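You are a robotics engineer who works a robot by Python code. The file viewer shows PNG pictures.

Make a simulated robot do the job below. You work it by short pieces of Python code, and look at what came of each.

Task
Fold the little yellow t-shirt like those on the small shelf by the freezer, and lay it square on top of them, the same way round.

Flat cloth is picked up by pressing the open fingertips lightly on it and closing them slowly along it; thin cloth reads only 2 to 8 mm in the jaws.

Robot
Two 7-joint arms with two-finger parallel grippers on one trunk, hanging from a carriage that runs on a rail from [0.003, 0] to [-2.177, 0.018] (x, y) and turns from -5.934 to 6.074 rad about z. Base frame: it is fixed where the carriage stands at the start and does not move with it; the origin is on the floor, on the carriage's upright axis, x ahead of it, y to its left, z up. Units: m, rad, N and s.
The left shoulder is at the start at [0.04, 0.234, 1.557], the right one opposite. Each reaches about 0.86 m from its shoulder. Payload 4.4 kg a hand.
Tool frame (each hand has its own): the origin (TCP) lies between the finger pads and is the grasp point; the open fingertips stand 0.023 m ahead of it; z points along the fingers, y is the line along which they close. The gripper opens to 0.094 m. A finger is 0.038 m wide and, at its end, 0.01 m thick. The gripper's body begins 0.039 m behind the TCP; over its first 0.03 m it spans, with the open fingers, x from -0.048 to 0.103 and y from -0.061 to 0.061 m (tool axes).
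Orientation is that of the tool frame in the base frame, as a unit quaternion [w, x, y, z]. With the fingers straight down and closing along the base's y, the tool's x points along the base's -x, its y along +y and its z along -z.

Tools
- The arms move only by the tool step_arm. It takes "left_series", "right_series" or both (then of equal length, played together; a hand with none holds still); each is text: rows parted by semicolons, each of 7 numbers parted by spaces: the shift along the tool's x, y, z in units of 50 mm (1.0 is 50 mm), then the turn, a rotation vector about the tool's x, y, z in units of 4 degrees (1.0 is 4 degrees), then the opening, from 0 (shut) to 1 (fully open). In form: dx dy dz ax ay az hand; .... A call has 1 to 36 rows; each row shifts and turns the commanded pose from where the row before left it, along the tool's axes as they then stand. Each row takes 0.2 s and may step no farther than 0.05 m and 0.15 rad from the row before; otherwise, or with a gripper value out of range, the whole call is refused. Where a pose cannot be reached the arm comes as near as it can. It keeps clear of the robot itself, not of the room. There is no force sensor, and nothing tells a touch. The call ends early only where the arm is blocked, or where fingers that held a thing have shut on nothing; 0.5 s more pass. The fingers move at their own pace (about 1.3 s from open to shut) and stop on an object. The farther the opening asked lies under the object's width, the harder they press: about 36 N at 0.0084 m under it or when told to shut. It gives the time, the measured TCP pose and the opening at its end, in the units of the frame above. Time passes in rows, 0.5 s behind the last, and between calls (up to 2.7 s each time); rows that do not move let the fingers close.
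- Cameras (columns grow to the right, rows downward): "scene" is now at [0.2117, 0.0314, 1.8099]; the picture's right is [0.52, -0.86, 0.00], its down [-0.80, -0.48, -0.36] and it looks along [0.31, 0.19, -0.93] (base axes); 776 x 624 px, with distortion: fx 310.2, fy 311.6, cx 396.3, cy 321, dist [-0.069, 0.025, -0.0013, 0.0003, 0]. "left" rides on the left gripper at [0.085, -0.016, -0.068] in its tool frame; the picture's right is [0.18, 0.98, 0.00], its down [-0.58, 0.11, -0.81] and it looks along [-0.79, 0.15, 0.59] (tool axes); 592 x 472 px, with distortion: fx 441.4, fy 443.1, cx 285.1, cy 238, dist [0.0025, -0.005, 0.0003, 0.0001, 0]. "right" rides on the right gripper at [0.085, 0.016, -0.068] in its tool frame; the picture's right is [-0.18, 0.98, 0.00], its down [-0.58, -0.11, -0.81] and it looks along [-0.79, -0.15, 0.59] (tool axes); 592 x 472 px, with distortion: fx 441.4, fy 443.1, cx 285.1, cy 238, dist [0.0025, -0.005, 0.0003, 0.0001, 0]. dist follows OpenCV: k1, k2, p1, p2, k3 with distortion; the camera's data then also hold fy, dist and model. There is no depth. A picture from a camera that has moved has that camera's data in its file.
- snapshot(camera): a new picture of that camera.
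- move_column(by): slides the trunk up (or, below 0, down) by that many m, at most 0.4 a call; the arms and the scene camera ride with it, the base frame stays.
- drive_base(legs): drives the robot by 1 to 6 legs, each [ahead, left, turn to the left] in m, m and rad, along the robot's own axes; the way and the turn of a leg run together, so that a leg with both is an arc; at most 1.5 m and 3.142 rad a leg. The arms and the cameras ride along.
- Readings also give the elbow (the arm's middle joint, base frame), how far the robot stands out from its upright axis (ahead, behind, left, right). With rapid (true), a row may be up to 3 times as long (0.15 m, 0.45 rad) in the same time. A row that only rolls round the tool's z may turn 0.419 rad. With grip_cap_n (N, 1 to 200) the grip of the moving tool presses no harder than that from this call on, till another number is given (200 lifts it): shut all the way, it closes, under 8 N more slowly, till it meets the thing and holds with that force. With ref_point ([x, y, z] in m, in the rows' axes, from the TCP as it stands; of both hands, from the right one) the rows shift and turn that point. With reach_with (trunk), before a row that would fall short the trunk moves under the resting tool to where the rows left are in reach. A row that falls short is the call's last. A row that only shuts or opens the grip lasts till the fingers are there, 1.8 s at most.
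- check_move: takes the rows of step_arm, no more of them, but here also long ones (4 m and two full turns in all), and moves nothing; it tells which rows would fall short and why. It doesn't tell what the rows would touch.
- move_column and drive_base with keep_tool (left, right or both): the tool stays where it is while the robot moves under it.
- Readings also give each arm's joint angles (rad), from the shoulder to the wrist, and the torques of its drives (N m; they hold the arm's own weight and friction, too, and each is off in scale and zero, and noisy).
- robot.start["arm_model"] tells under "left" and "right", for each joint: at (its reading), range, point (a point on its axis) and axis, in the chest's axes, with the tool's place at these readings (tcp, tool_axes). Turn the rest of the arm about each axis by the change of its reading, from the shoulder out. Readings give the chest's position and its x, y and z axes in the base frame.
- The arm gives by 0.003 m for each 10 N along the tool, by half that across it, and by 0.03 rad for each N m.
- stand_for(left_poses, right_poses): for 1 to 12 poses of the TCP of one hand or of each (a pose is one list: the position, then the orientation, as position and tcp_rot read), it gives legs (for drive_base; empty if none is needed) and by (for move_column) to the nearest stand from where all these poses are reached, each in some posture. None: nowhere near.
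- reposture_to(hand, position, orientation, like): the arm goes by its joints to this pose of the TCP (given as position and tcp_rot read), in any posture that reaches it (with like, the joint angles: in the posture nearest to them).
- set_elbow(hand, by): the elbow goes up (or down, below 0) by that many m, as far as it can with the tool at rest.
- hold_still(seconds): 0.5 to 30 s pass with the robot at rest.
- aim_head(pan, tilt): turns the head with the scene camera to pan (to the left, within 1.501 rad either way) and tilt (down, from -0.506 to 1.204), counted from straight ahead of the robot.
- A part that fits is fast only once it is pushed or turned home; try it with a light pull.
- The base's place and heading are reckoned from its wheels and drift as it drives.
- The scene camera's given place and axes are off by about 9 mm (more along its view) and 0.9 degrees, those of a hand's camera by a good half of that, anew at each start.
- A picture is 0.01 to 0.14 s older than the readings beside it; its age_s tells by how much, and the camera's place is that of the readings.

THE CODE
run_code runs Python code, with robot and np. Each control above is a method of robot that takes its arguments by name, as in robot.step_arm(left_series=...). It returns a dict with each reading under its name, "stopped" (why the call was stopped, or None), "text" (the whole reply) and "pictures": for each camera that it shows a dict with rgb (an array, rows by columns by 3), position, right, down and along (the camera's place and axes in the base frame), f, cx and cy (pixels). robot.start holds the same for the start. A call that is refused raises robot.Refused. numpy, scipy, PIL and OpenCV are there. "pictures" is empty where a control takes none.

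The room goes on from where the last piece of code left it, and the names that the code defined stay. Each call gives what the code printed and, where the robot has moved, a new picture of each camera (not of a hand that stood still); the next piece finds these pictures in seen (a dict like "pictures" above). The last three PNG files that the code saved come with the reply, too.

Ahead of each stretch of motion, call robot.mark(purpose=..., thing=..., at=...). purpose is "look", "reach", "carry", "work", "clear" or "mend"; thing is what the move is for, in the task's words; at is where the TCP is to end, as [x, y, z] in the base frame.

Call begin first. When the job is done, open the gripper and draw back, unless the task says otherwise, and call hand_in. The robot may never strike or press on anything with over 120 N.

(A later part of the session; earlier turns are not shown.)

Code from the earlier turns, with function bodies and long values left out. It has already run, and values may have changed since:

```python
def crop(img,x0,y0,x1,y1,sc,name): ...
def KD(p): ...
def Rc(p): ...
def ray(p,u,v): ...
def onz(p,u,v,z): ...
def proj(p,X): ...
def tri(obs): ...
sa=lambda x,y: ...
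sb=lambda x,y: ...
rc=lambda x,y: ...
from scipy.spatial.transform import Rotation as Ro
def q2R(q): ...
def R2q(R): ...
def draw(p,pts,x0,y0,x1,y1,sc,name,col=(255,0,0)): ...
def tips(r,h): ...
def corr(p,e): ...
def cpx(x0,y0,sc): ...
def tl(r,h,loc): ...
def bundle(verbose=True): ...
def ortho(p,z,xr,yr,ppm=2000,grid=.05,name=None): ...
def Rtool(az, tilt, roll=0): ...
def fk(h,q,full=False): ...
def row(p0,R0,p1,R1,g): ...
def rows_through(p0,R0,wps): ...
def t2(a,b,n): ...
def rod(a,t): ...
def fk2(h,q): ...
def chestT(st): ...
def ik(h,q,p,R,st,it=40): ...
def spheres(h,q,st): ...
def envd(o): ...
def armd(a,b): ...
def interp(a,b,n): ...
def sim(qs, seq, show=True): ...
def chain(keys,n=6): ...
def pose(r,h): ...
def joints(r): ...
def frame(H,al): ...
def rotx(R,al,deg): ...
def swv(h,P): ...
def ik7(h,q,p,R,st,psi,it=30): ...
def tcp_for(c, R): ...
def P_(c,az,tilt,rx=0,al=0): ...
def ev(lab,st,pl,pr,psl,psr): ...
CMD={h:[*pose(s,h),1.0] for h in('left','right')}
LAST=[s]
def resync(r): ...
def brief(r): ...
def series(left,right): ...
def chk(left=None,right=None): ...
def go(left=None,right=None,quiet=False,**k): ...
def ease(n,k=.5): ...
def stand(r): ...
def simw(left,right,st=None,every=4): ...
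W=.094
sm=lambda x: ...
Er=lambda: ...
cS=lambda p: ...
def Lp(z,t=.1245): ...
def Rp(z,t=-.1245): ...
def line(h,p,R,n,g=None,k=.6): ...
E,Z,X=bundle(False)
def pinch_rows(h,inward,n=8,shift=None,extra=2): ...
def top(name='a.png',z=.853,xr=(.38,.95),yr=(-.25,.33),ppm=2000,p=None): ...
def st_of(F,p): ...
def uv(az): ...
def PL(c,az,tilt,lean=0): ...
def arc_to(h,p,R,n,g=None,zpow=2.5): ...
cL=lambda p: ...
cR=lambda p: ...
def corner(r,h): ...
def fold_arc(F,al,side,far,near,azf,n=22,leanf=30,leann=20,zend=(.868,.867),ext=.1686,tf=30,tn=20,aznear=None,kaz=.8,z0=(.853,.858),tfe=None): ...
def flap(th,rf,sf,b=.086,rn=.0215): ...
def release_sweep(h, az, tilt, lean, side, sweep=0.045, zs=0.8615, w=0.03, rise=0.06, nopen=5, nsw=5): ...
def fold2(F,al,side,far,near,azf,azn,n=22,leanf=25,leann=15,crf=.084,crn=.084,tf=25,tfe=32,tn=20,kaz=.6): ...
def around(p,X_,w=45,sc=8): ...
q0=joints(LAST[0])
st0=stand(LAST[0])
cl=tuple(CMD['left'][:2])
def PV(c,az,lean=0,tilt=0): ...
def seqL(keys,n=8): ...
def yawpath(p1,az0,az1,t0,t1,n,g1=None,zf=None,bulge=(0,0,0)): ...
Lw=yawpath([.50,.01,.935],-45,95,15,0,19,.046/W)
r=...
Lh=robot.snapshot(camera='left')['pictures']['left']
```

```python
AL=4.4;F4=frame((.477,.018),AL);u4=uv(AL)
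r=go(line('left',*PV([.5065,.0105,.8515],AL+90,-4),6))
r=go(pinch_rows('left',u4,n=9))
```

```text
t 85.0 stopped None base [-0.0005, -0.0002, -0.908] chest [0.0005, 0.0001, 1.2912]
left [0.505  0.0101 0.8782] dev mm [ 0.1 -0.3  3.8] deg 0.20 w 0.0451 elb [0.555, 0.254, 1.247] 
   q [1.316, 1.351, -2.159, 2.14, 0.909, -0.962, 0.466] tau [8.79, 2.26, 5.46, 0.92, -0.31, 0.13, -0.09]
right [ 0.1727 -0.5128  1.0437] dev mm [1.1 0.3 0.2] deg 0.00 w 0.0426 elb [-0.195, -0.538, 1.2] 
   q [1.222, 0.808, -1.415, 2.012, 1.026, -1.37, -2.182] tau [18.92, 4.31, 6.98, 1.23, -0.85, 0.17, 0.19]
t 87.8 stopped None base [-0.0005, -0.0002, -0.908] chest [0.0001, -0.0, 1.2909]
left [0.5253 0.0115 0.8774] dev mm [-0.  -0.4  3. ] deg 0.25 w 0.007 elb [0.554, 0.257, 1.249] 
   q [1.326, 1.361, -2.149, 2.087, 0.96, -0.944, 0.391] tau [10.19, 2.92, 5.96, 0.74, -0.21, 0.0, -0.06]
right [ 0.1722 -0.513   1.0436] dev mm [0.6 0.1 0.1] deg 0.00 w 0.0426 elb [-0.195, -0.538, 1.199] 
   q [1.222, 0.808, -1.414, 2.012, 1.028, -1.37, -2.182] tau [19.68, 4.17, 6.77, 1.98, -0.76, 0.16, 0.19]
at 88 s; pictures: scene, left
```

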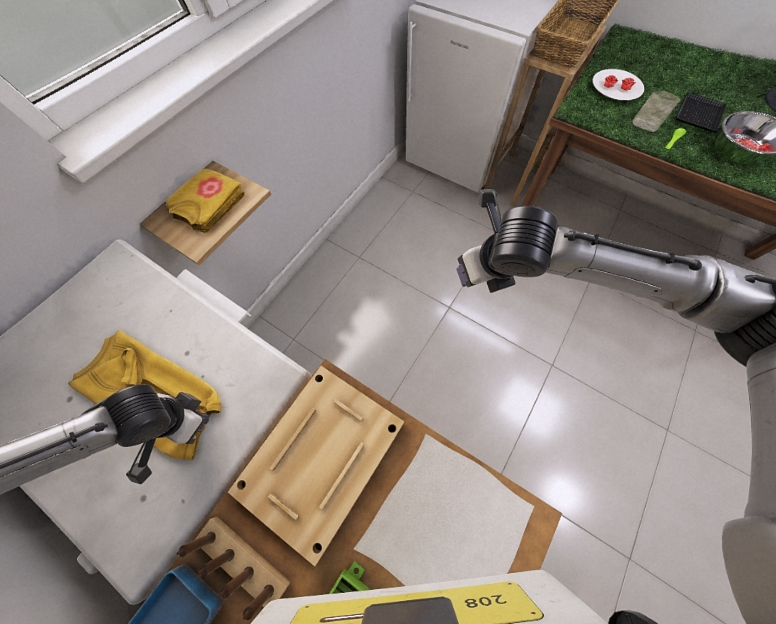

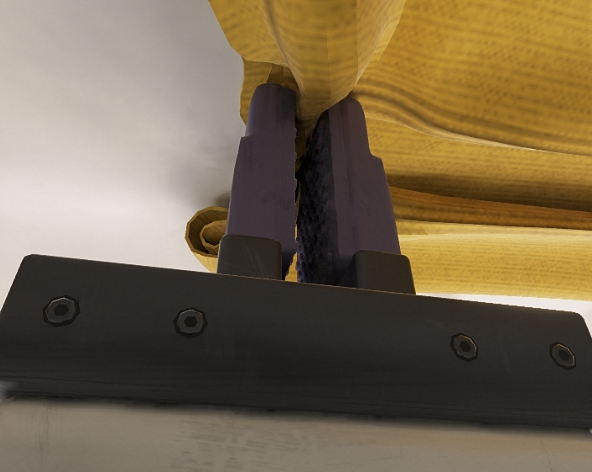

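```python
cb=tl(LAST[0],'left',[0,0,.023]);sb_,tb_=st_of(F4,cb);print(sb_,tb_)
HF=[]
for f in ease(24,.35):
    th=np.pi*f;rad=(.187-sb_)-.018*f
    HF.append((*PV(F4(.187-rad*np.cos(th),tb_,.855+.030*f**1.5+.93*rad*np.sin(th)),AL+90,-4+26*sm(f)),0.))
simw(HF,None,every=8)
robot.mark(purpose="work",thing="yellow t-shirt (fold in half, hem to shoulders)",at=[float(v) for v in HF[-1][0]])
r=go(HF[:12])
p=robot.snapshot(camera='scene')['pictures']['scene'];crop(p['rgb'],20,290,270,520,4,'a.png')
```

```text
0.049223426089220354 -0.01011437826757371
0       err 0.000 0.000 arms 0.345 L lid 0.070 R table 0.268 elb [0.55 0.27 1.25] [-0.19 -0.54  1.2 ] [ 1.4  1.4 -2.1  2.1  1.  -1.   0.4] [ 1.2  0.8 -1.4  2.   1.  -1.4 -2.2]
8       err 0.000 0.000 arms 0.345 L wall 0.066 R table 0.268 elb [0.53 0.31 1.28] [-0.19 -0.54  1.2 ] [ 1.6  1.5 -2.   2.   1.5 -1.2 -0.1] [ 1.2  0.8 -1.4  2.   1.  -1.4 -2.2]
16      err 0.000 0.000 arms 0.345 L lid 0.149 R table 0.268 elb [0.57 0.22 1.27] [-0.19 -0.54  1.2 ] [ 1.5  1.3 -2.   1.2  2.  -1.3 -0.8] [ 1.2  0.8 -1.4  2.   1.  -1.4 -2.2]
23      err 0.000 0.000 arms 0.345 L lid 0.072 R table 0.268 elb [0.57 0.13 1.2 ] [-0.19 -0.54  1.2 ] [ 1.2  1.  -1.9  0.6  2.2 -1.4 -1.1] [ 1.2  0.8 -1.4  2.   1.  -1.4 -2.2]
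worst [0. 0.] [0.3447 0.0659 0.2676]
t 90.6 stopped None base [-0.0005, -0.0002, -0.908] chest [-0.0001, 0.0001, 1.2909]
left [0.6679 0.0228 1.0084] dev mm [0.1 0.3 0.3] deg 0.32 w 0.0067 elb [0.539, 0.292, 1.279] 
   q [1.532, 1.489, -1.878, 1.717, 1.669, -1.281, -0.393] tau [12.99, 0.92, 11.94, 0.75, 0.05, 0.02, -0.03]
right [ 0.1719 -0.5129  1.0436] dev mm [0.3 0.2 0.1] deg 0.00 w 0.0426 elb [-0.195, -0.538, 1.199] 
   q [1.222, 0.808, -1.414, 2.012, 1.028, -1.37, -2.182] tau [19.61, 3.72, 7.13, 1.43, -0.71, 0.09, 0.19]
at 91 s; pictures: scene, left, a.png
```

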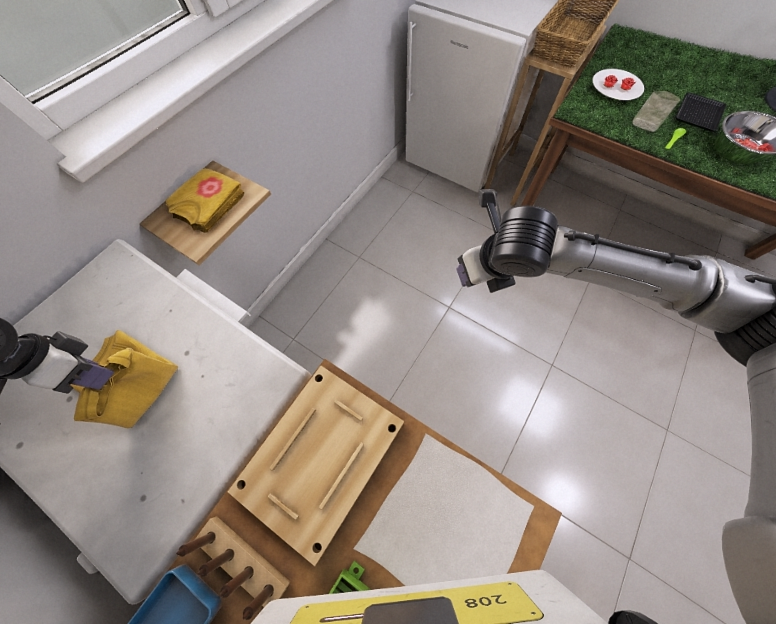

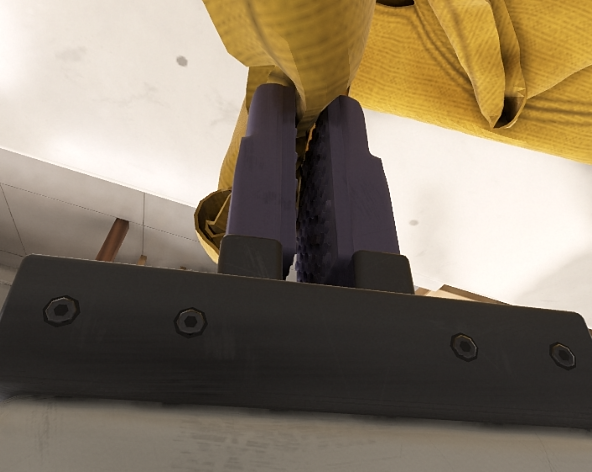

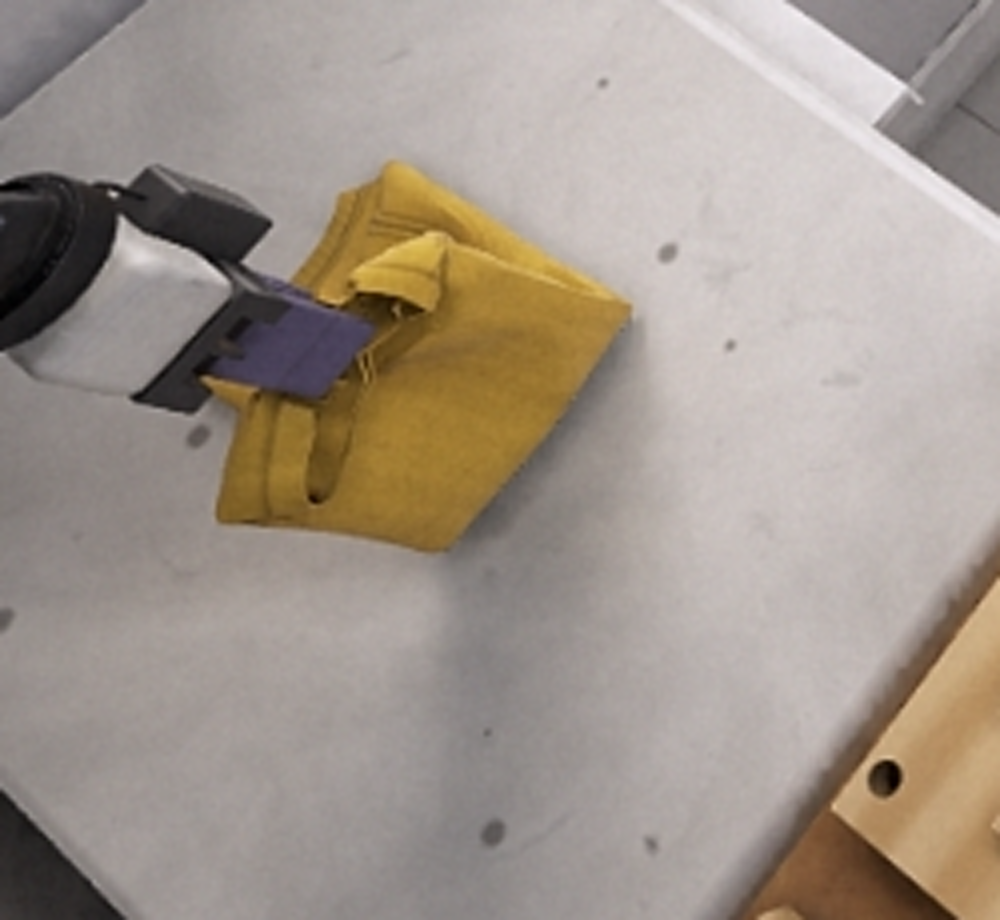

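```python
c4=cpx(20,290,4);Sx=cS(seen['scene'])
for n,a,z in(('creaseR',(633,305),.862),('creaseL',(445,550),.862),('shoulderR',(392,160),.858),('neckR',(340,195),.853),('spot3',(493,832),.849),('spot',(603,83),.849)):
    P=onz(Sx,*c4(*a),z);print(n,P,np.round(st_of(F4,P),4))
print(X['spot3'],X['spot'])
```

```text
creaseR [ 0.6511 -0.0533  0.862 ] [ 0.1681 -0.0845]
creaseL [0.6397 0.0992 0.862 ] [0.1685 0.0685]
shoulderR [ 0.8541 -0.0325  0.858 ] [ 0.3721 -0.0793]
neckR [0.8691 0.0016 0.853 ] [ 0.3897 -0.0465]
spot3 [0.5194 0.183  0.849 ] [0.055  0.1613]
spot [ 0.786  -0.1401  0.849 ] [ 0.296  -0.1813]
[0.5197 0.1856 0.848 ] [ 0.7868 -0.1358  0.8491]
at 91 s; pictures: none, as the robot has not moved
```

```python
r=go(HF[12:])
p=top('b.png',z=.868,xr=(.58,.95),yr=(-.15,.22),ppm=2800);crop(p['rgb'],20,290,230,460,5,'a.png')
```

```text
t 93.7 stopped None base [-0.0005, -0.0002, -0.908] chest [0.0, 0.0, 1.29]
left [0.7929 0.0321 0.9071] dev mm [ 0.7 -0.   0.8] deg 0.25 w 0.0067 elb [0.574, 0.131, 1.2] 
   q [1.203, 1.004, -1.862, 0.592, 2.168, -1.419, -1.131] tau [21.87, 4.78, 5.7, -3.62, 0.19, -0.48, -0.05]
right [ 0.172  -0.5129  1.0435] dev mm [0.4 0.2 0. ] deg 0.00 w 0.0426 elb [-0.195, -0.538, 1.199] 
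   q [1.223, 0.808, -1.414, 2.014, 1.03, -1.372, -2.182] tau [19.91, 4.17, 6.8, 1.66, -0.75, 0.06, 0.18]
at 94 s; pictures: scene, left, b.png, a.png
```

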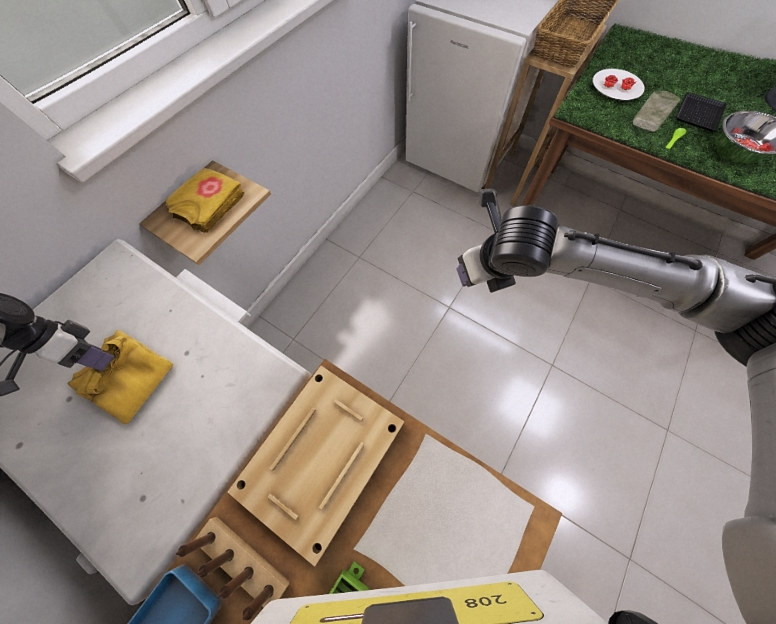

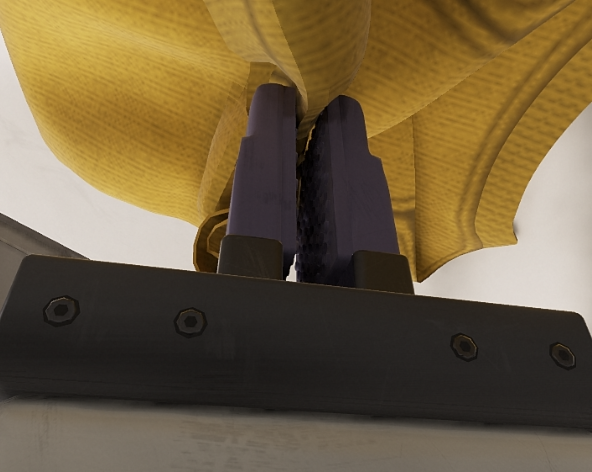

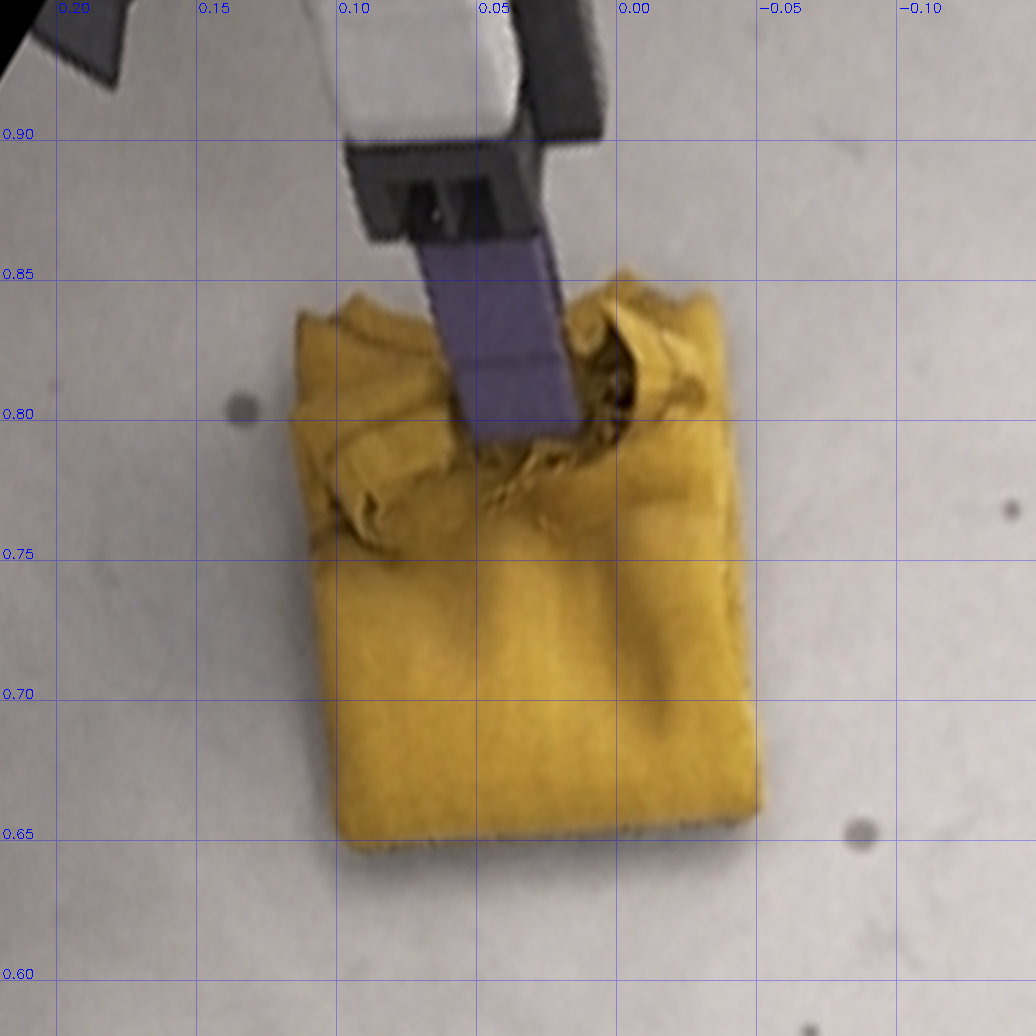

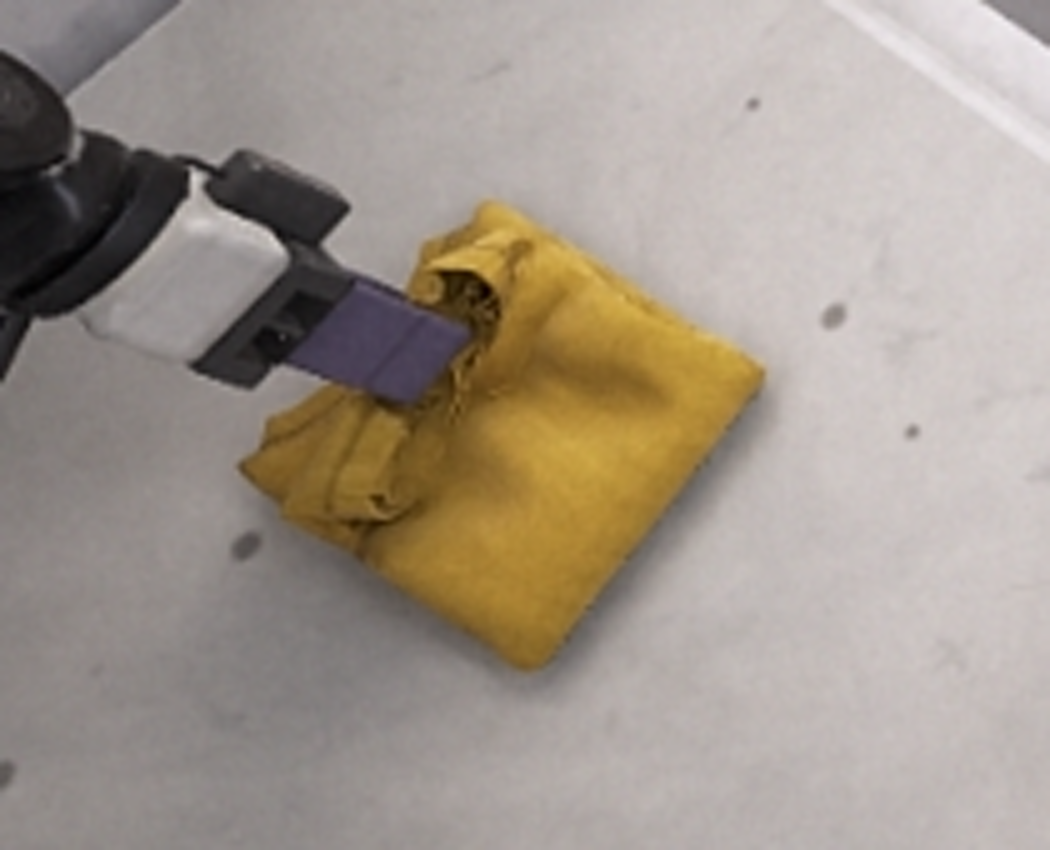

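```python
az=AL+90;c0=tl(LAST[0],'left',[0,0,.023]);w=.032;Lw=[]
for i in range(1,6):
    f=i/5;c=c0+u4*(.004*f+(w/2-.003)*np.clip((i-1)/4,0,1));c[2]=c0[2]-.001*f
    Lw.append((*PV(c,az,22*(1-f)),min(1,f*1.25)*w/W))
for i in range(1,8):
    f=i/7;Lw.append((*PV(c+u4*.062*f+[0,0,-.008*f],az,-8*f),w/W))
c=c+u4*.062+[0,0,-.008]
Lw+=[(*PV(c+u4*.004+[0,0,.015],az,-10),w/W),(*PV(c+[0,0,.04],az+3,-10),w/W)]
c=c+[0,0,.04]
for f in ease(9,.5):
    Lw.append((*PV(c+(np.array([.83,.03,.975])-c)*f,az+3+50*f,-10*(1-f)),(w+.02*f)/W))
simw(Lw,None,every=5);t=chk(Lw)
robot.mark(purpose="clear",thing="hem of the yellow t-shirt",at=[float(v) for v in Lw[-1][0]])
if 'every row' in t:
    r=go(Lw);p=top('b.png',z=.868,xr=(.58,.95),yr=(-.15,.22),ppm=2800);crop(p['rgb'],20,290,230,460,5,'a.png')
```

```text
0       err 0.000 0.000 arms 0.345 L lid 0.077 R table 0.267 elb [0.58 0.15 1.21] [-0.19 -0.54  1.2 ] [ 1.2  1.1 -1.9  0.7  2.1 -1.3 -1. ] [ 1.2  0.8 -1.4  2.   1.  -1.4 -2.2]
5       err 0.000 0.000 arms 0.345 L lid 0.089 R table 0.267 elb [0.57 0.19 1.24] [-0.19 -0.54  1.2 ] [ 1.3  1.2 -2.   1.   1.8 -1.  -0.8] [ 1.2  0.8 -1.4  2.   1.  -1.4 -2.2]
10      err 0.000 0.000 arms 0.345 L lid 0.079 R table 0.267 elb [0.58 0.16 1.22] [-0.19 -0.54  1.2 ] [ 1.3  1.1 -1.9  0.8  1.9 -0.9 -0.9] [ 1.2  0.8 -1.4  2.   1.  -1.4 -2.2]
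15      err 0.000 0.000 arms 0.345 L lid 0.127 R table 0.267 elb [0.58 0.18 1.25] [-0.19 -0.54  1.2 ] [ 1.4  1.2 -2.   0.9  1.7 -1.  -0.6] [ 1.2  0.8 -1.4  2.   1.  -1.4 -2.2]
20      err 0.000 0.000 arms 0.345 L lid 0.170 R table 0.267 elb [0.58 0.19 1.27] [-0.19 -0.54  1.2 ] [ 1.5  1.2 -2.   1.   1.8 -1.2 -0. ] [ 1.2  0.8 -1.4  2.   1.  -1.4 -2.2]
22      err 0.000 0.000 arms 0.345 L wall 0.176 R table 0.267 elb [0.57 0.2  1.27] [-0.19 -0.54  1.2 ] [ 1.5  1.2 -2.   1.   1.8 -1.2  0.1] [ 1.2  0.8 -1.4  2.   1.  -1.4 -2.2]
worst [0.0002 0.    ] [0.3447 0.0771 0.2668]
check: every row is in reach
t 98.6 stopped None base [-0.0005, -0.0002, -0.908] chest [-0.0001, 0.0001, 1.2913]
left [0.8297 0.0303 0.9985] dev mm [-0.3  0.3  0.5] deg 0.29 w 0.0518 elb [0.575, 0.199, 1.275] 
   q [1.552, 1.22, -1.998, 1.037, 1.805, -1.192, 0.11] tau [19.87, 0.53, 10.07, -2.18, -0.04, 0.01, -0.09]
right [ 0.1719 -0.5129  1.0435] dev mm [0.3 0.2 0. ] deg 0.00 w 0.0426 elb [-0.195, -0.538, 1.2] 
   q [1.222, 0.808, -1.415, 2.012, 1.026, -1.37, -2.182] tau [19.96, 4.36, 7.05, 1.94, -0.8, 0.1, 0.26]
at 99 s; pictures: scene, left, b.png, a.png
```

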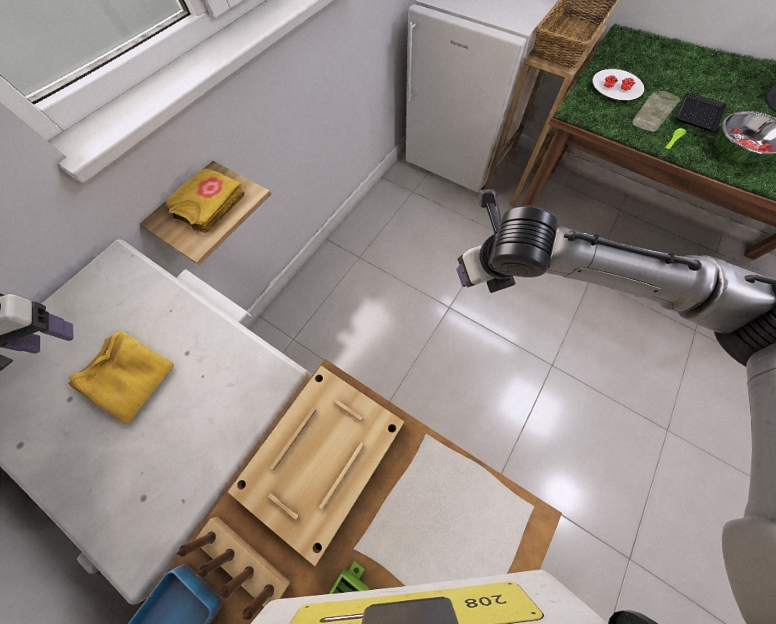

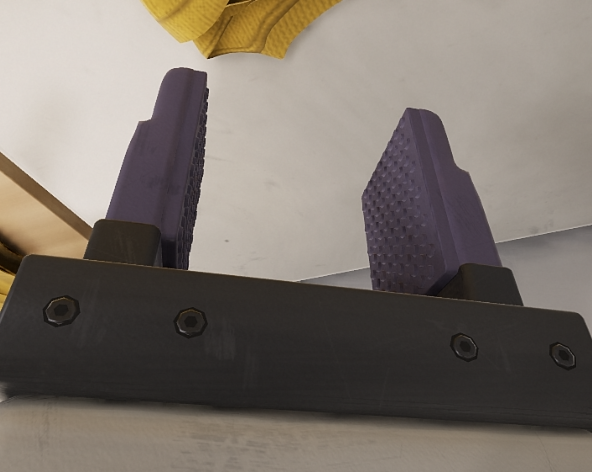

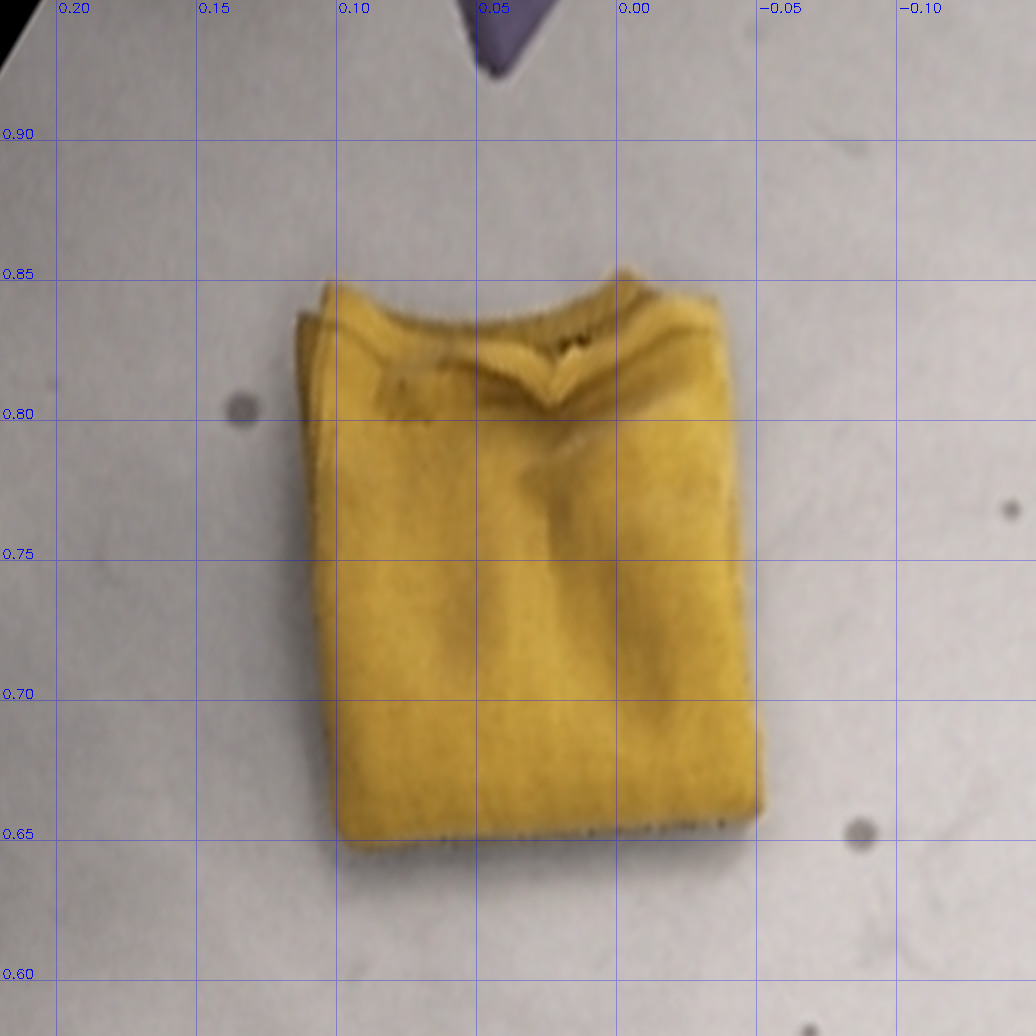

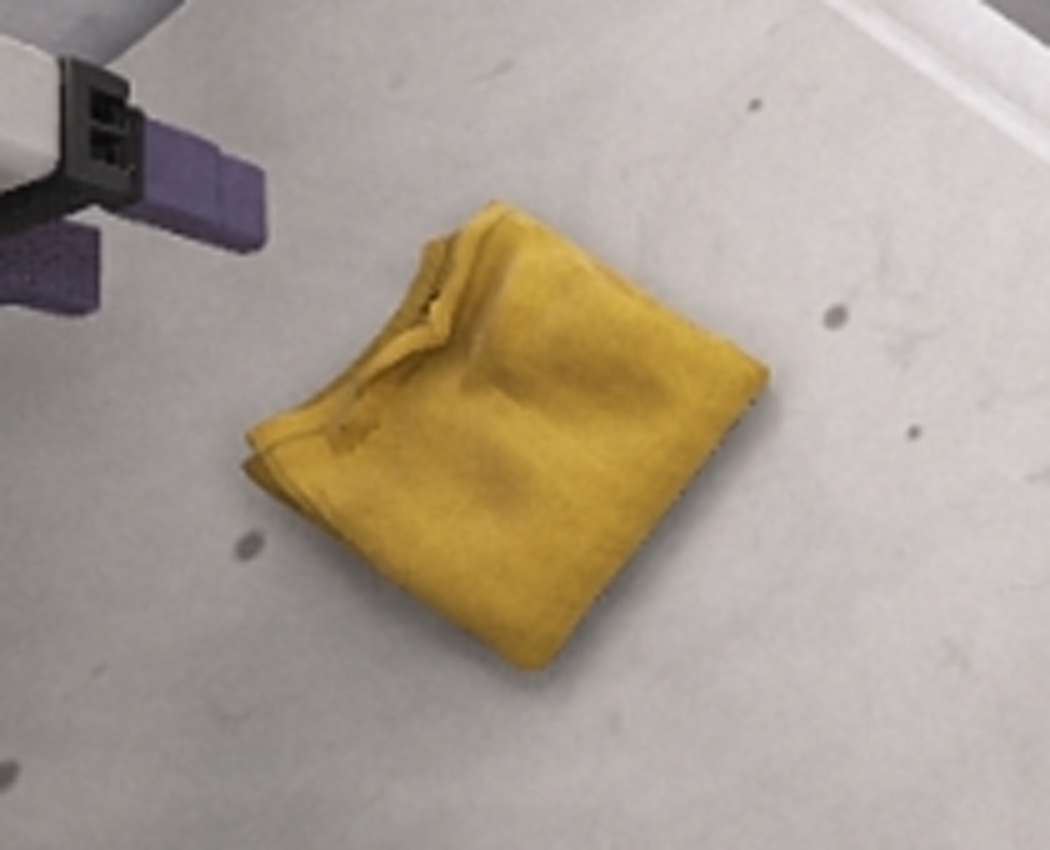

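```python
S9=robot.snapshot(camera='scene')['pictures']['scene']
robot.mark(purpose="look",thing="free space for turning toward the shelf",at=[float(v) for v in CMD['left'][0]])
r=robot.aim_head(pan=-1.2,tilt=1.15);LAST[0]=r
S10=robot.snapshot(camera='scene')['pictures']['scene']
arc=[[.575*np.cos(a),.575*np.sin(a),z] for a in np.radians(np.arange(-110,-172,-6)) for z in(.92,)]
draw(cS(S10),arc,0,0,776,624,2,'a.png')
print('table corner',onz(cS(S9),560,515,.85))
```

```text
table corner [-0.2003 -0.2393  0.85  ]
at 100 s; pictures: scene, a.png
```

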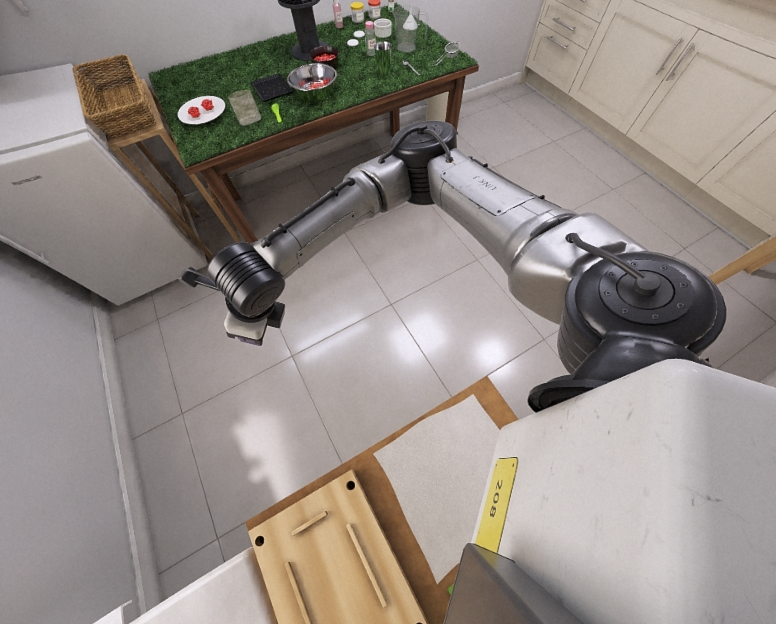

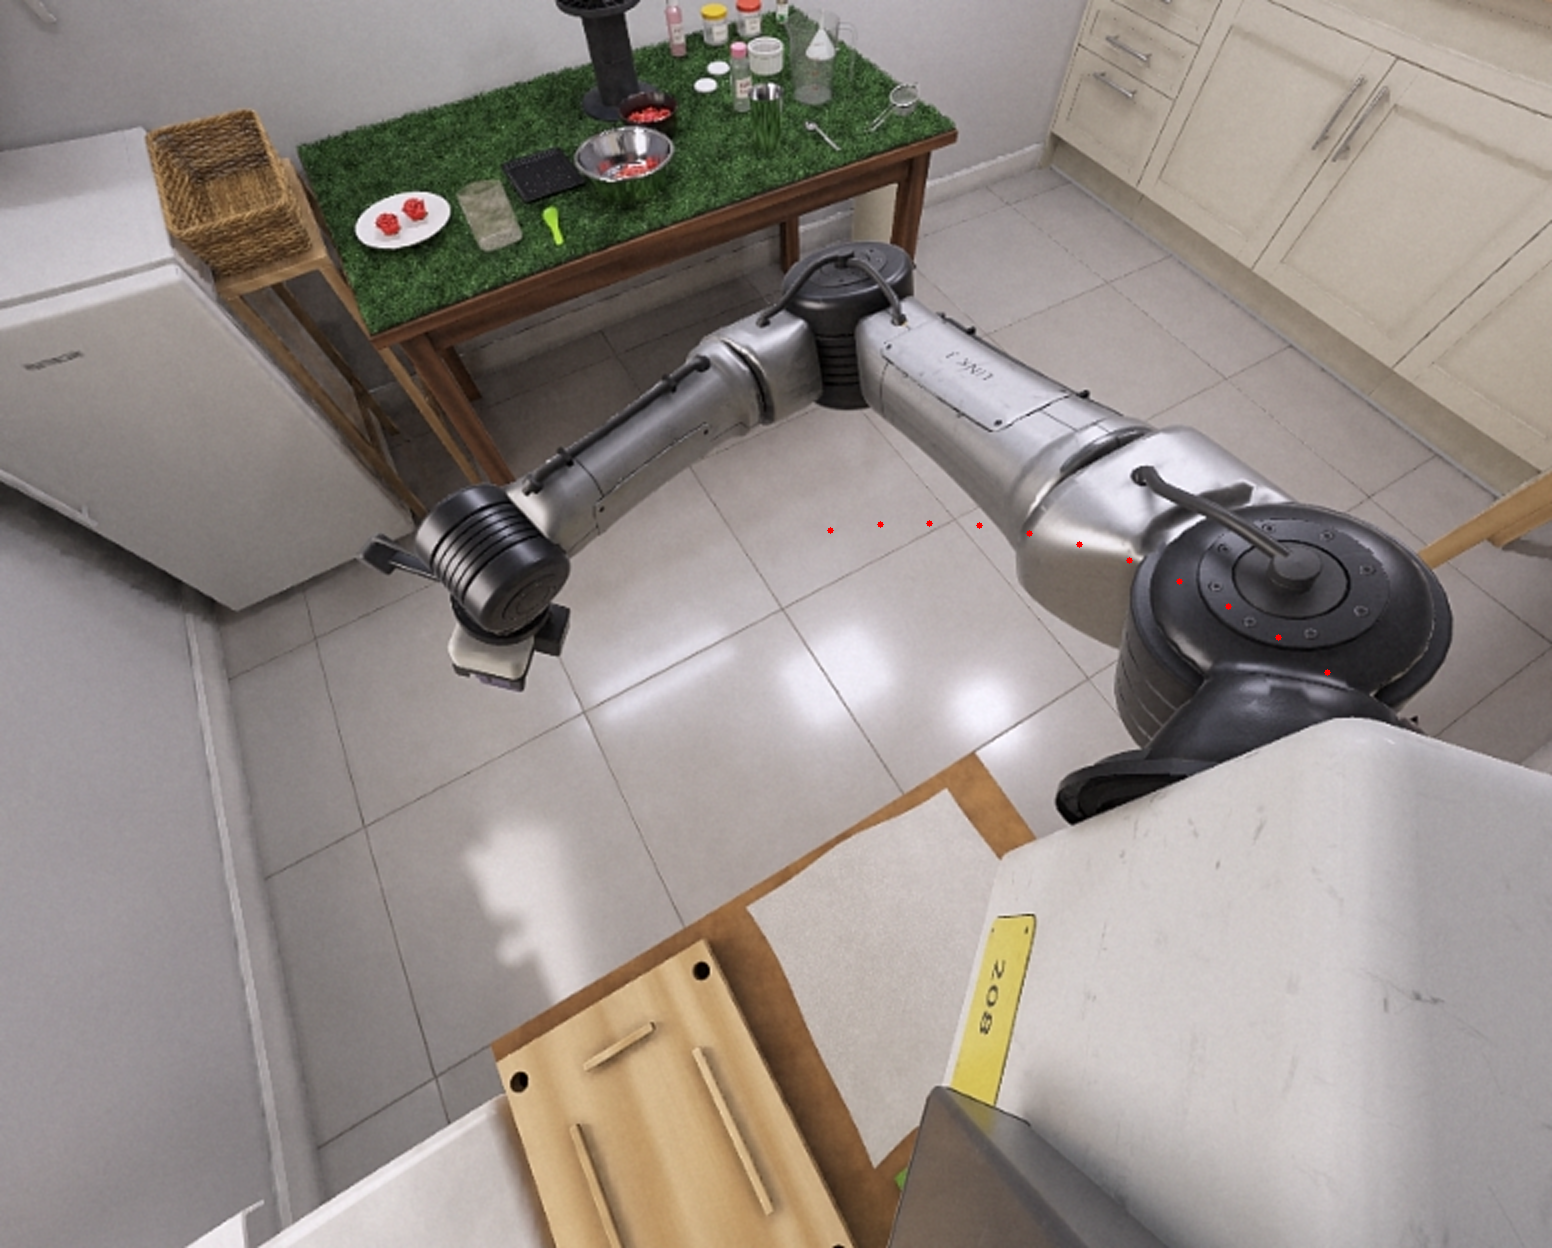

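```python
for uv_ in((712,279),(775,240),(775,258),(750,273)):
    print(uv_,[onz(cS(S10),*uv_,z)[:2].round(2).tolist() for z in(0,.45,.75,.9,1.1,1.2)])
crop(S10['rgb'],660,190,776,380,7,'a.png')
def PT(c,az,tilt,lean=0): return PL(c,az,tilt,lean)
q0=joints(LAST[0]);st0=stand(LAST[0]);cl=tuple(CMD['left'][:2])
cC=np.array([.683,-.03,.855])
def pol(r_,a,z): return np.array([r_*np.cos(np.radians(a)),r_*np.sin(np.radians(a)),z])
for hd in(-108,):
    st=(hd,1.29);sl=(hd,1.08)
    keys=[('now',st0,cl),('turn',st,cl),('over',st,PT(cC+[0,0,.07],142,48)),('pinch',st,PT(cC,142,48,-15)),('lift',st,PT([.78,.04,1.09],142,48,0)),
     ('yaw1',st,PT([.87,0,1.12],90,50)),('yaw2',st,PT([.92,-.08,1.14],35,55)),('yaw3',st,PT([.95,-.2,1.17],-10,65)),('low',sl,PT([.95,-.2,1.10],-10,70)),('start',sl,PT(pol(1.11,-17,1.05),-17,75)),('mid',sl,PT(pol(1.105,-23,.95),-24,75)),('end',sl,PT(pol(1.088,-28,.86),-28,72,20))]
    q,o=sim(q0,seqL(keys));print('worst',o[:,:2].max(0),o[:,2:].min(0))
```

```text
(712, 279) [[-2.06, -0.06], [-1.44, -0.09], [-1.03, -0.12], [-0.82, -0.13], [-0.54, -0.15], [-0.41, -0.16]]
(775, 240) [[-2.65, -0.03], [-1.86, -0.08], [-1.33, -0.11], [-1.07, -0.12], [-0.71, -0.14], [-0.54, -0.15]]
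(775, 258) [[-2.52, 0.05], [-1.76, -0.02], [-1.26, -0.07], [-1.01, -0.09], [-0.68, -0.12], [-0.51, -0.14]]
(750, 273) [[-2.29, 0.04], [-1.6, -0.03], [-1.15, -0.07], [-0.92, -0.09], [-0.61, -0.12], [-0.46, -0.14]]
now     err 0.000 0.000 arms 0.345 L wall 0.176 R table 0.268 elb [0.57 0.2  1.28] [-0.19 -0.54  1.2 ] [ 1.5  1.2 -2.   1.   1.8 -1.2  0.1] [ 1.2  0.8 -1.4  2.   1.  -1.4 -2.2]
turn    err 0.000 0.000 arms 0.345 L lid 0.181 R table 0.210 elb [0.53 0.09 1.26] [-0.55 -0.14  1.2 ] [ 1.6  2.5 -2.   1.   1.8 -1.2 -0.3] [ 1.2  0.8 -1.4  2.   1.  -1.4 -2.2]
over    err 0.000 0.000 arms 0.345 L lid 0.118 R table 0.210 elb [0.56 0.03 1.26] [-0.55 -0.14  1.2 ] [ 1.6  2.3 -2.3  1.2  1.8 -1.7  0. ] [ 1.2  0.8 -1.4  2.   1.  -1.4 -2.2]
pinch   err 0.000 0.000 arms 0.345 L lid 0.036 R table 0.210 elb [0.56 0.   1.21] [-0.55 -0.14  1.2 ] [ 1.8  2.3 -2.5  1.1  1.7 -1.7  0.2] [ 1.2  0.8 -1.4  2.   1.  -1.4 -2.2]
lift    err 0.000 0.000 arms 0.345 L lid 0.283 R table 0.210 elb [0.57 0.   1.32] [-0.55 -0.14  1.2 ] [ 1.4  2.3 -2.1  0.7  1.8 -2.  -0.5] [ 1.2  0.8 -1.4  2.   1.  -1.4 -2.2]
yaw1    err 0.000 0.000 arms 0.345 L lid 0.311 R table 0.210 elb [ 0.57 -0.04  1.36] [-0.55 -0.14  1.2 ] [ 1.1  2.2 -2.   0.9  1.5 -1.6 -1. ] [ 1.2  0.8 -1.4  2.   1.  -1.4 -2.2]
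yaw2    err 0.000 0.000 arms 0.345 L lid 0.326 R table 0.210 elb [ 0.55 -0.02  1.41] [-0.55 -0.14  1.2 ] [ 1.   2.3 -1.9  1.3  1.1 -1.  -1.3] [ 1.2  0.8 -1.4  2.   1.  -1.4 -2.2]
yaw3    err 0.000 0.000 arms 0.345 L table 0.328 R table 0.210 elb [ 0.55 -0.    1.41] [-0.55 -0.14  1.2 ] [ 1.   2.3 -1.8  1.4  0.6 -0.5 -1.3] [ 1.2  0.8 -1.4  2.   1.  -1.4 -2.2]
low     err 0.000 0.000 arms 0.345 L table 0.118 R table 0.027 elb [ 0.51 -0.02  1.28] [-0.55 -0.14  0.99] [ 0.7  2.5 -1.6  1.3  0.8 -0.4 -1.4] [ 1.2  0.8 -1.4  2.   1.  -1.4 -2.2]
start   err 0.002 0.000 arms 0.345 L table 0.118 R table 0.027 elb [ 0.58 -0.2   1.1 ] [-0.55 -0.14  0.99] [ 0.1  1.7 -2.5  0.2  1.3  0.3 -0.5] [ 1.2  0.8 -1.4  2.   1.  -1.4 -2.2]
mid     err 0.004 0.000 arms 0.345 L table 0.091 R table 0.027 elb [ 0.56 -0.24  1.02] [-0.55 -0.14  0.99] [ 0.7  1.5 -2.5  0.1  0.6  0.2 -0.4] [ 1.2  0.8 -1.4  2.   1.  -1.4 -2.2]
end     err 0.005 0.000 arms 0.345 L table 0.059 R table 0.027 elb [ 0.52 -0.29  0.98] [-0.55 -0.14  0.99] [ 0.8  1.3 -2.5  0.1 -1.1  0.2  0.9] [ 1.2  0.8 -1.4  2.   1.  -1.4 -2.2]
worst [0.0077 0.    ] [0.3447 0.0362 0.0265]
at 100 s; pictures: a.png
```

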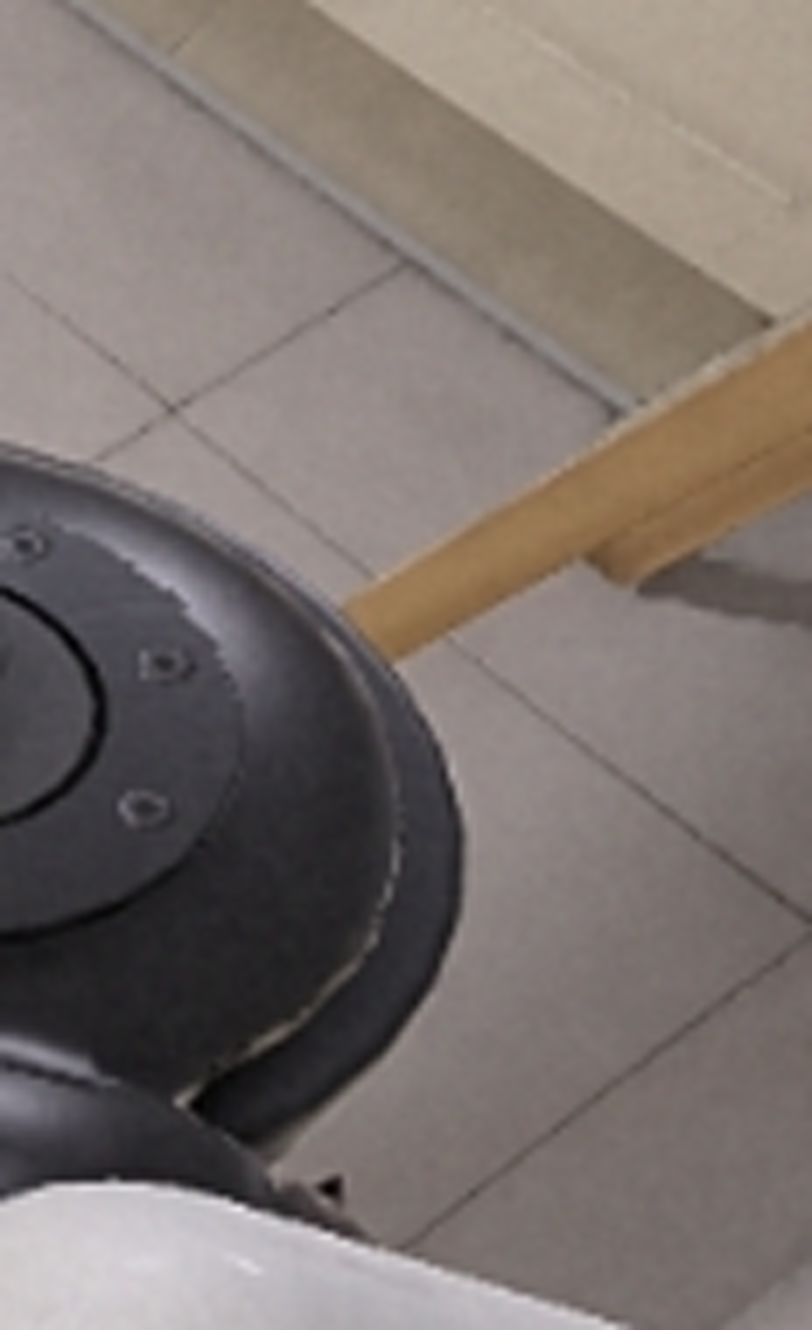

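```python
def rotz(ps,deg):
    Q=Ro.from_euler('z',deg,degrees=True).as_matrix();return Q@ps[0],Q@ps[1]
for hd in(-72,-82):
    st=(hd,1.29);s2=(-101,1.29);sl=(-101,1.08);d=-101-hd
    y3=PT([.97,.10,1.13],15,60)
    keys=[('now',st0,cl),('turn',st,cl),('over',st,PT(cC+[0,0,.07],142,48)),('pinch',st,PT(cC,142,48,-18)),('lift0',st,PT([.72,.0,.95],142,48,0)),('lift',st,PT([.77,.04,1.08],135,48,0)),
     ('yaw1',st,PT([.86,.04,1.10],90,48)),('yaw2',st,PT([.92,.06,1.12],50,52)),('yaw3',st,y3)]
    seq=seqL(keys)
    seq+=[('turn2',s2,rotz(y3,d),None)]
    y4=rotz(y3,d)
    seq+=seqL([('',s2,y4),('low',sl,y4),('start',sl,PT(pol(1.105,-17,1.05),-17,75)),('mid',sl,PT(pol(1.10,-23,.95),-24,75)),('end',sl,PT(pol(1.085,-28,.86),-28,72,20))])
    q,o=sim(q0,seq);print('worst',o[:,:2].max(0),o[:,2:].min(0))
```

```text
now     err 0.000 0.000 arms 0.345 L wall 0.176 R table 0.268 elb [0.57 0.2  1.28] [-0.19 -0.54  1.2 ] [ 1.5  1.2 -2.   1.   1.8 -1.2  0.1] [ 1.2  0.8 -1.4  2.   1.  -1.4 -2.2]
turn    err 0.000 0.000 arms 0.345 L wall 0.178 R table 0.278 elb [0.57 0.2  1.28] [-0.37 -0.44  1.2 ] [ 1.6  1.8 -2.   1.2  1.7 -1.2  0.1] [ 1.2  0.8 -1.4  2.   1.  -1.4 -2.2]
over    err 0.000 0.000 arms 0.345 L lid 0.118 R table 0.278 elb [0.61 0.08 1.26] [-0.37 -0.44  1.2 ] [ 1.4  1.5 -2.2  1.2  2.1 -1.7  0.2] [ 1.2  0.8 -1.4  2.   1.  -1.4 -2.2]
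pinch   err 0.000 0.000 arms 0.345 L lid 0.033 R table 0.278 elb [0.61 0.02 1.23] [-0.37 -0.44  1.2 ] [ 1.3  1.2 -2.2  1.1  2.  -1.6  0.4] [ 1.2  0.8 -1.4  2.   1.  -1.4 -2.2]
lift0   err 0.000 0.000 arms 0.345 L lid 0.143 R table 0.278 elb [0.61 0.1  1.27] [-0.37 -0.44  1.2 ] [ 1.5  1.5 -2.2  1.1  2.  -1.8  0.1] [ 1.2  0.8 -1.4  2.   1.  -1.4 -2.2]
lift    err 0.000 0.000 arms 0.345 L wall 0.262 R table 0.278 elb [0.6  0.11 1.34] [-0.37 -0.44  1.2 ] [-0.2  1.7 -0.4  1.1  1.9 -2.  -0.1] [ 1.2  0.8 -1.4  2.   1.  -1.4 -2.2]
yaw1    err 0.000 0.000 arms 0.345 L pegs 0.278 R table 0.278 elb [0.6  0.08 1.35] [-0.37 -0.44  1.2 ] [-0.5  1.8 -0.1  1.   1.5 -1.7 -0.8] [ 1.2  0.8 -1.4  2.   1.  -1.4 -2.2]
yaw2    err 0.000 0.000 arms 0.345 L wall 0.264 R table 0.278 elb [0.59 0.11 1.4 ] [-0.37 -0.44  1.2 ] [-0.1  1.9 -0.7  1.2  1.2 -1.2 -1.2] [ 1.2  0.8 -1.4  2.   1.  -1.4 -2.2]
yaw3    err 0.000 0.000 arms 0.345 L wall 0.234 R table 0.278 elb [0.57 0.14 1.43] [-0.37 -0.44  1.2 ] [ 0.1  2.  -1.1  1.3  0.8 -0.5 -1.1] [ 1.2  0.8 -1.4  2.   1.  -1.4 -2.2]
turn2   err 0.000 0.000 arms 0.345 L table 0.328 R table 0.237 elb [ 0.57 -0.15  1.43] [-0.53 -0.21  1.2 ] [ 0.1  2.  -1.1  1.3  0.8 -0.5 -1.1] [ 1.2  0.8 -1.4  2.   1.  -1.4 -2.2]
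low     err 0.000 0.000 arms 0.345 L table 0.118 R table 0.027 elb [ 0.51 -0.14  1.32] [-0.53 -0.21  0.99] [ 0.1  2.3 -1.   1.2  1.6 -0.5 -1.9] [ 1.2  0.8 -1.4  2.   1.  -1.4 -2.2]
start   err 0.000 0.000 arms 0.345 L table 0.118 R table 0.027 elb [ 0.59 -0.16  1.14] [-0.53 -0.21  0.99] [ 0.2  1.8 -1.1  0.5  1.7 -0.2 -2.3] [ 1.2  0.8 -1.4  2.   1.  -1.4 -2.2]
mid     err 0.000 0.000 arms 0.345 L table 0.116 R table 0.027 elb [ 0.59 -0.18  1.07] [-0.53 -0.21  0.99] [ 0.1  1.6 -0.6  0.5  0.6 -0.2 -1.7] [ 1.2  0.8 -1.4  2.   1.  -1.4 -2.2]
end     err 0.000 0.000 arms 0.345 L table 0.073 R table 0.027 elb [ 0.55 -0.24  0.99] [-0.53 -0.21  0.99] [ 0.6  1.3 -0.5  0.4  0.1 -0.4 -2.2] [ 1.2  0.8 -1.4  2.   1.  -1.4 -2.2]
worst [0.0032 0.    ] [0.3447 0.0334 0.0265]
now     err 0.000 0.000 arms 0.345 L wall 0.176 R table 0.268 elb [0.57 0.2  1.28] [-0.19 -0.54  1.2 ] [ 1.5  1.2 -2.   1.   1.8 -1.2  0.1] [ 1.2  0.8 -1.4  2.   1.  -1.4 -2.2]
turn    err 0.000 0.000 arms 0.345 L lid 0.181 R table 0.260 elb [0.56 0.18 1.28] [-0.44 -0.37  1.2 ] [ 1.6  2.  -2.   1.2  1.7 -1.2  0. ] [ 1.2  0.8 -1.4  2.   1.  -1.4 -2.2]
over    err 0.000 0.000 arms 0.345 L lid 0.118 R table 0.260 elb [0.6  0.07 1.27] [-0.44 -0.37  1.2 ] [ 1.5  1.7 -2.2  1.3  2.  -1.7  0.2] [ 1.2  0.8 -1.4  2.   1.  -1.4 -2.2]
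pinch   err 0.000 0.000 arms 0.345 L lid 0.033 R table 0.260 elb [ 0.61 -0.01  1.25] [-0.44 -0.37  1.2 ] [ 1.3  1.5 -2.4  1.2  2.1 -1.5  0.4] [ 1.2  0.8 -1.4  2.   1.  -1.4 -2.2]
lift0   err 0.000 0.000 arms 0.345 L lid 0.143 R table 0.260 elb [0.6  0.08 1.27] [-0.44 -0.37  1.2 ] [ 1.5  1.7 -2.2  1.2  2.  -1.8  0.1] [ 1.2  0.8 -1.4  2.   1.  -1.4 -2.2]
lift    err 0.000 0.000 arms 0.345 L wall 0.271 R table 0.260 elb [0.59 0.1  1.34] [-0.44 -0.37  1.2 ] [ 0.9  1.9 -1.5  1.1  1.9 -2.  -0.2] [ 1.2  0.8 -1.4  2.   1.  -1.4 -2.2]
yaw1    err 0.000 0.000 arms 0.345 L wall 0.289 R table 0.260 elb [0.6  0.09 1.34] [-0.44 -0.37  1.2 ] [ 0.8  1.8 -1.3  1.1  1.3 -1.8 -0.9] [ 1.2  0.8 -1.4  2.   1.  -1.4 -2.2]
yaw2    err 0.000 0.000 arms 0.345 L wall 0.252 R table 0.260 elb [0.58 0.12 1.37] [-0.44 -0.37  1.2 ] [ 0.8  2.  -1.4  1.3  1.1 -1.3 -1.2] [ 1.2  0.8 -1.4  2.   1.  -1.4 -2.2]
yaw3    err 0.000 0.000 arms 0.345 L wall 0.209 R table 0.260 elb [0.56 0.17 1.39] [-0.44 -0.37  1.2 ] [ 0.9  2.1 -1.7  1.3  0.7 -0.6 -1.4] [ 1.2  0.8 -1.4  2.   1.  -1.4 -2.2]
turn2   err 0.000 0.000 arms 0.345 L lid 0.311 R table 0.237 elb [ 0.58 -0.02  1.39] [-0.53 -0.21  1.2 ] [ 0.9  2.1 -1.7  1.3  0.7 -0.6 -1.4] [ 1.2  0.8 -1.4  2.   1.  -1.4 -2.2]
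low     err 0.000 0.000 arms 0.345 L table 0.118 R table 0.027 elb [ 0.54 -0.01  1.27] [-0.53 -0.21  0.99] [ 0.6  2.3 -1.2  1.2  1.3 -0.7 -2. ] [ 1.2  0.8 -1.4  2.   1.  -1.4 -2.2]
start   err 0.000 0.000 arms 0.345 L table 0.118 R table 0.027 elb [ 0.59 -0.14  1.13] [-0.53 -0.21  0.99] [ 0.6  1.8 -1.1  0.5  1.3 -0.3 -2.3] [ 1.2  0.8 -1.4  2.   1.  -1.4 -2.2]
mid     err 0.000 0.000 arms 0.345 L table 0.114 R table 0.027 elb [ 0.59 -0.18  1.07] [-0.53 -0.21  0.99] [ 0.6  1.6 -1.1  0.5  0.6 -0.3 -1.8] [ 1.2  0.8 -1.4  2.   1.  -1.4 -2.2]
end     err 0.000 0.000 arms 0.345 L table 0.081 R table 0.027 elb [ 0.55 -0.25  1.01] [-0.53 -0.21  0.99] [ 0.8  1.3 -1.   0.4  0.3 -0.4 -2. ] [ 1.2  0.8 -1.4  2.   1.  -1.4 -2.2]
worst [0.0002 0.    ] [0.3447 0.0334 0.0265]
at 100 s; pictures: none, as the robot has not moved
```

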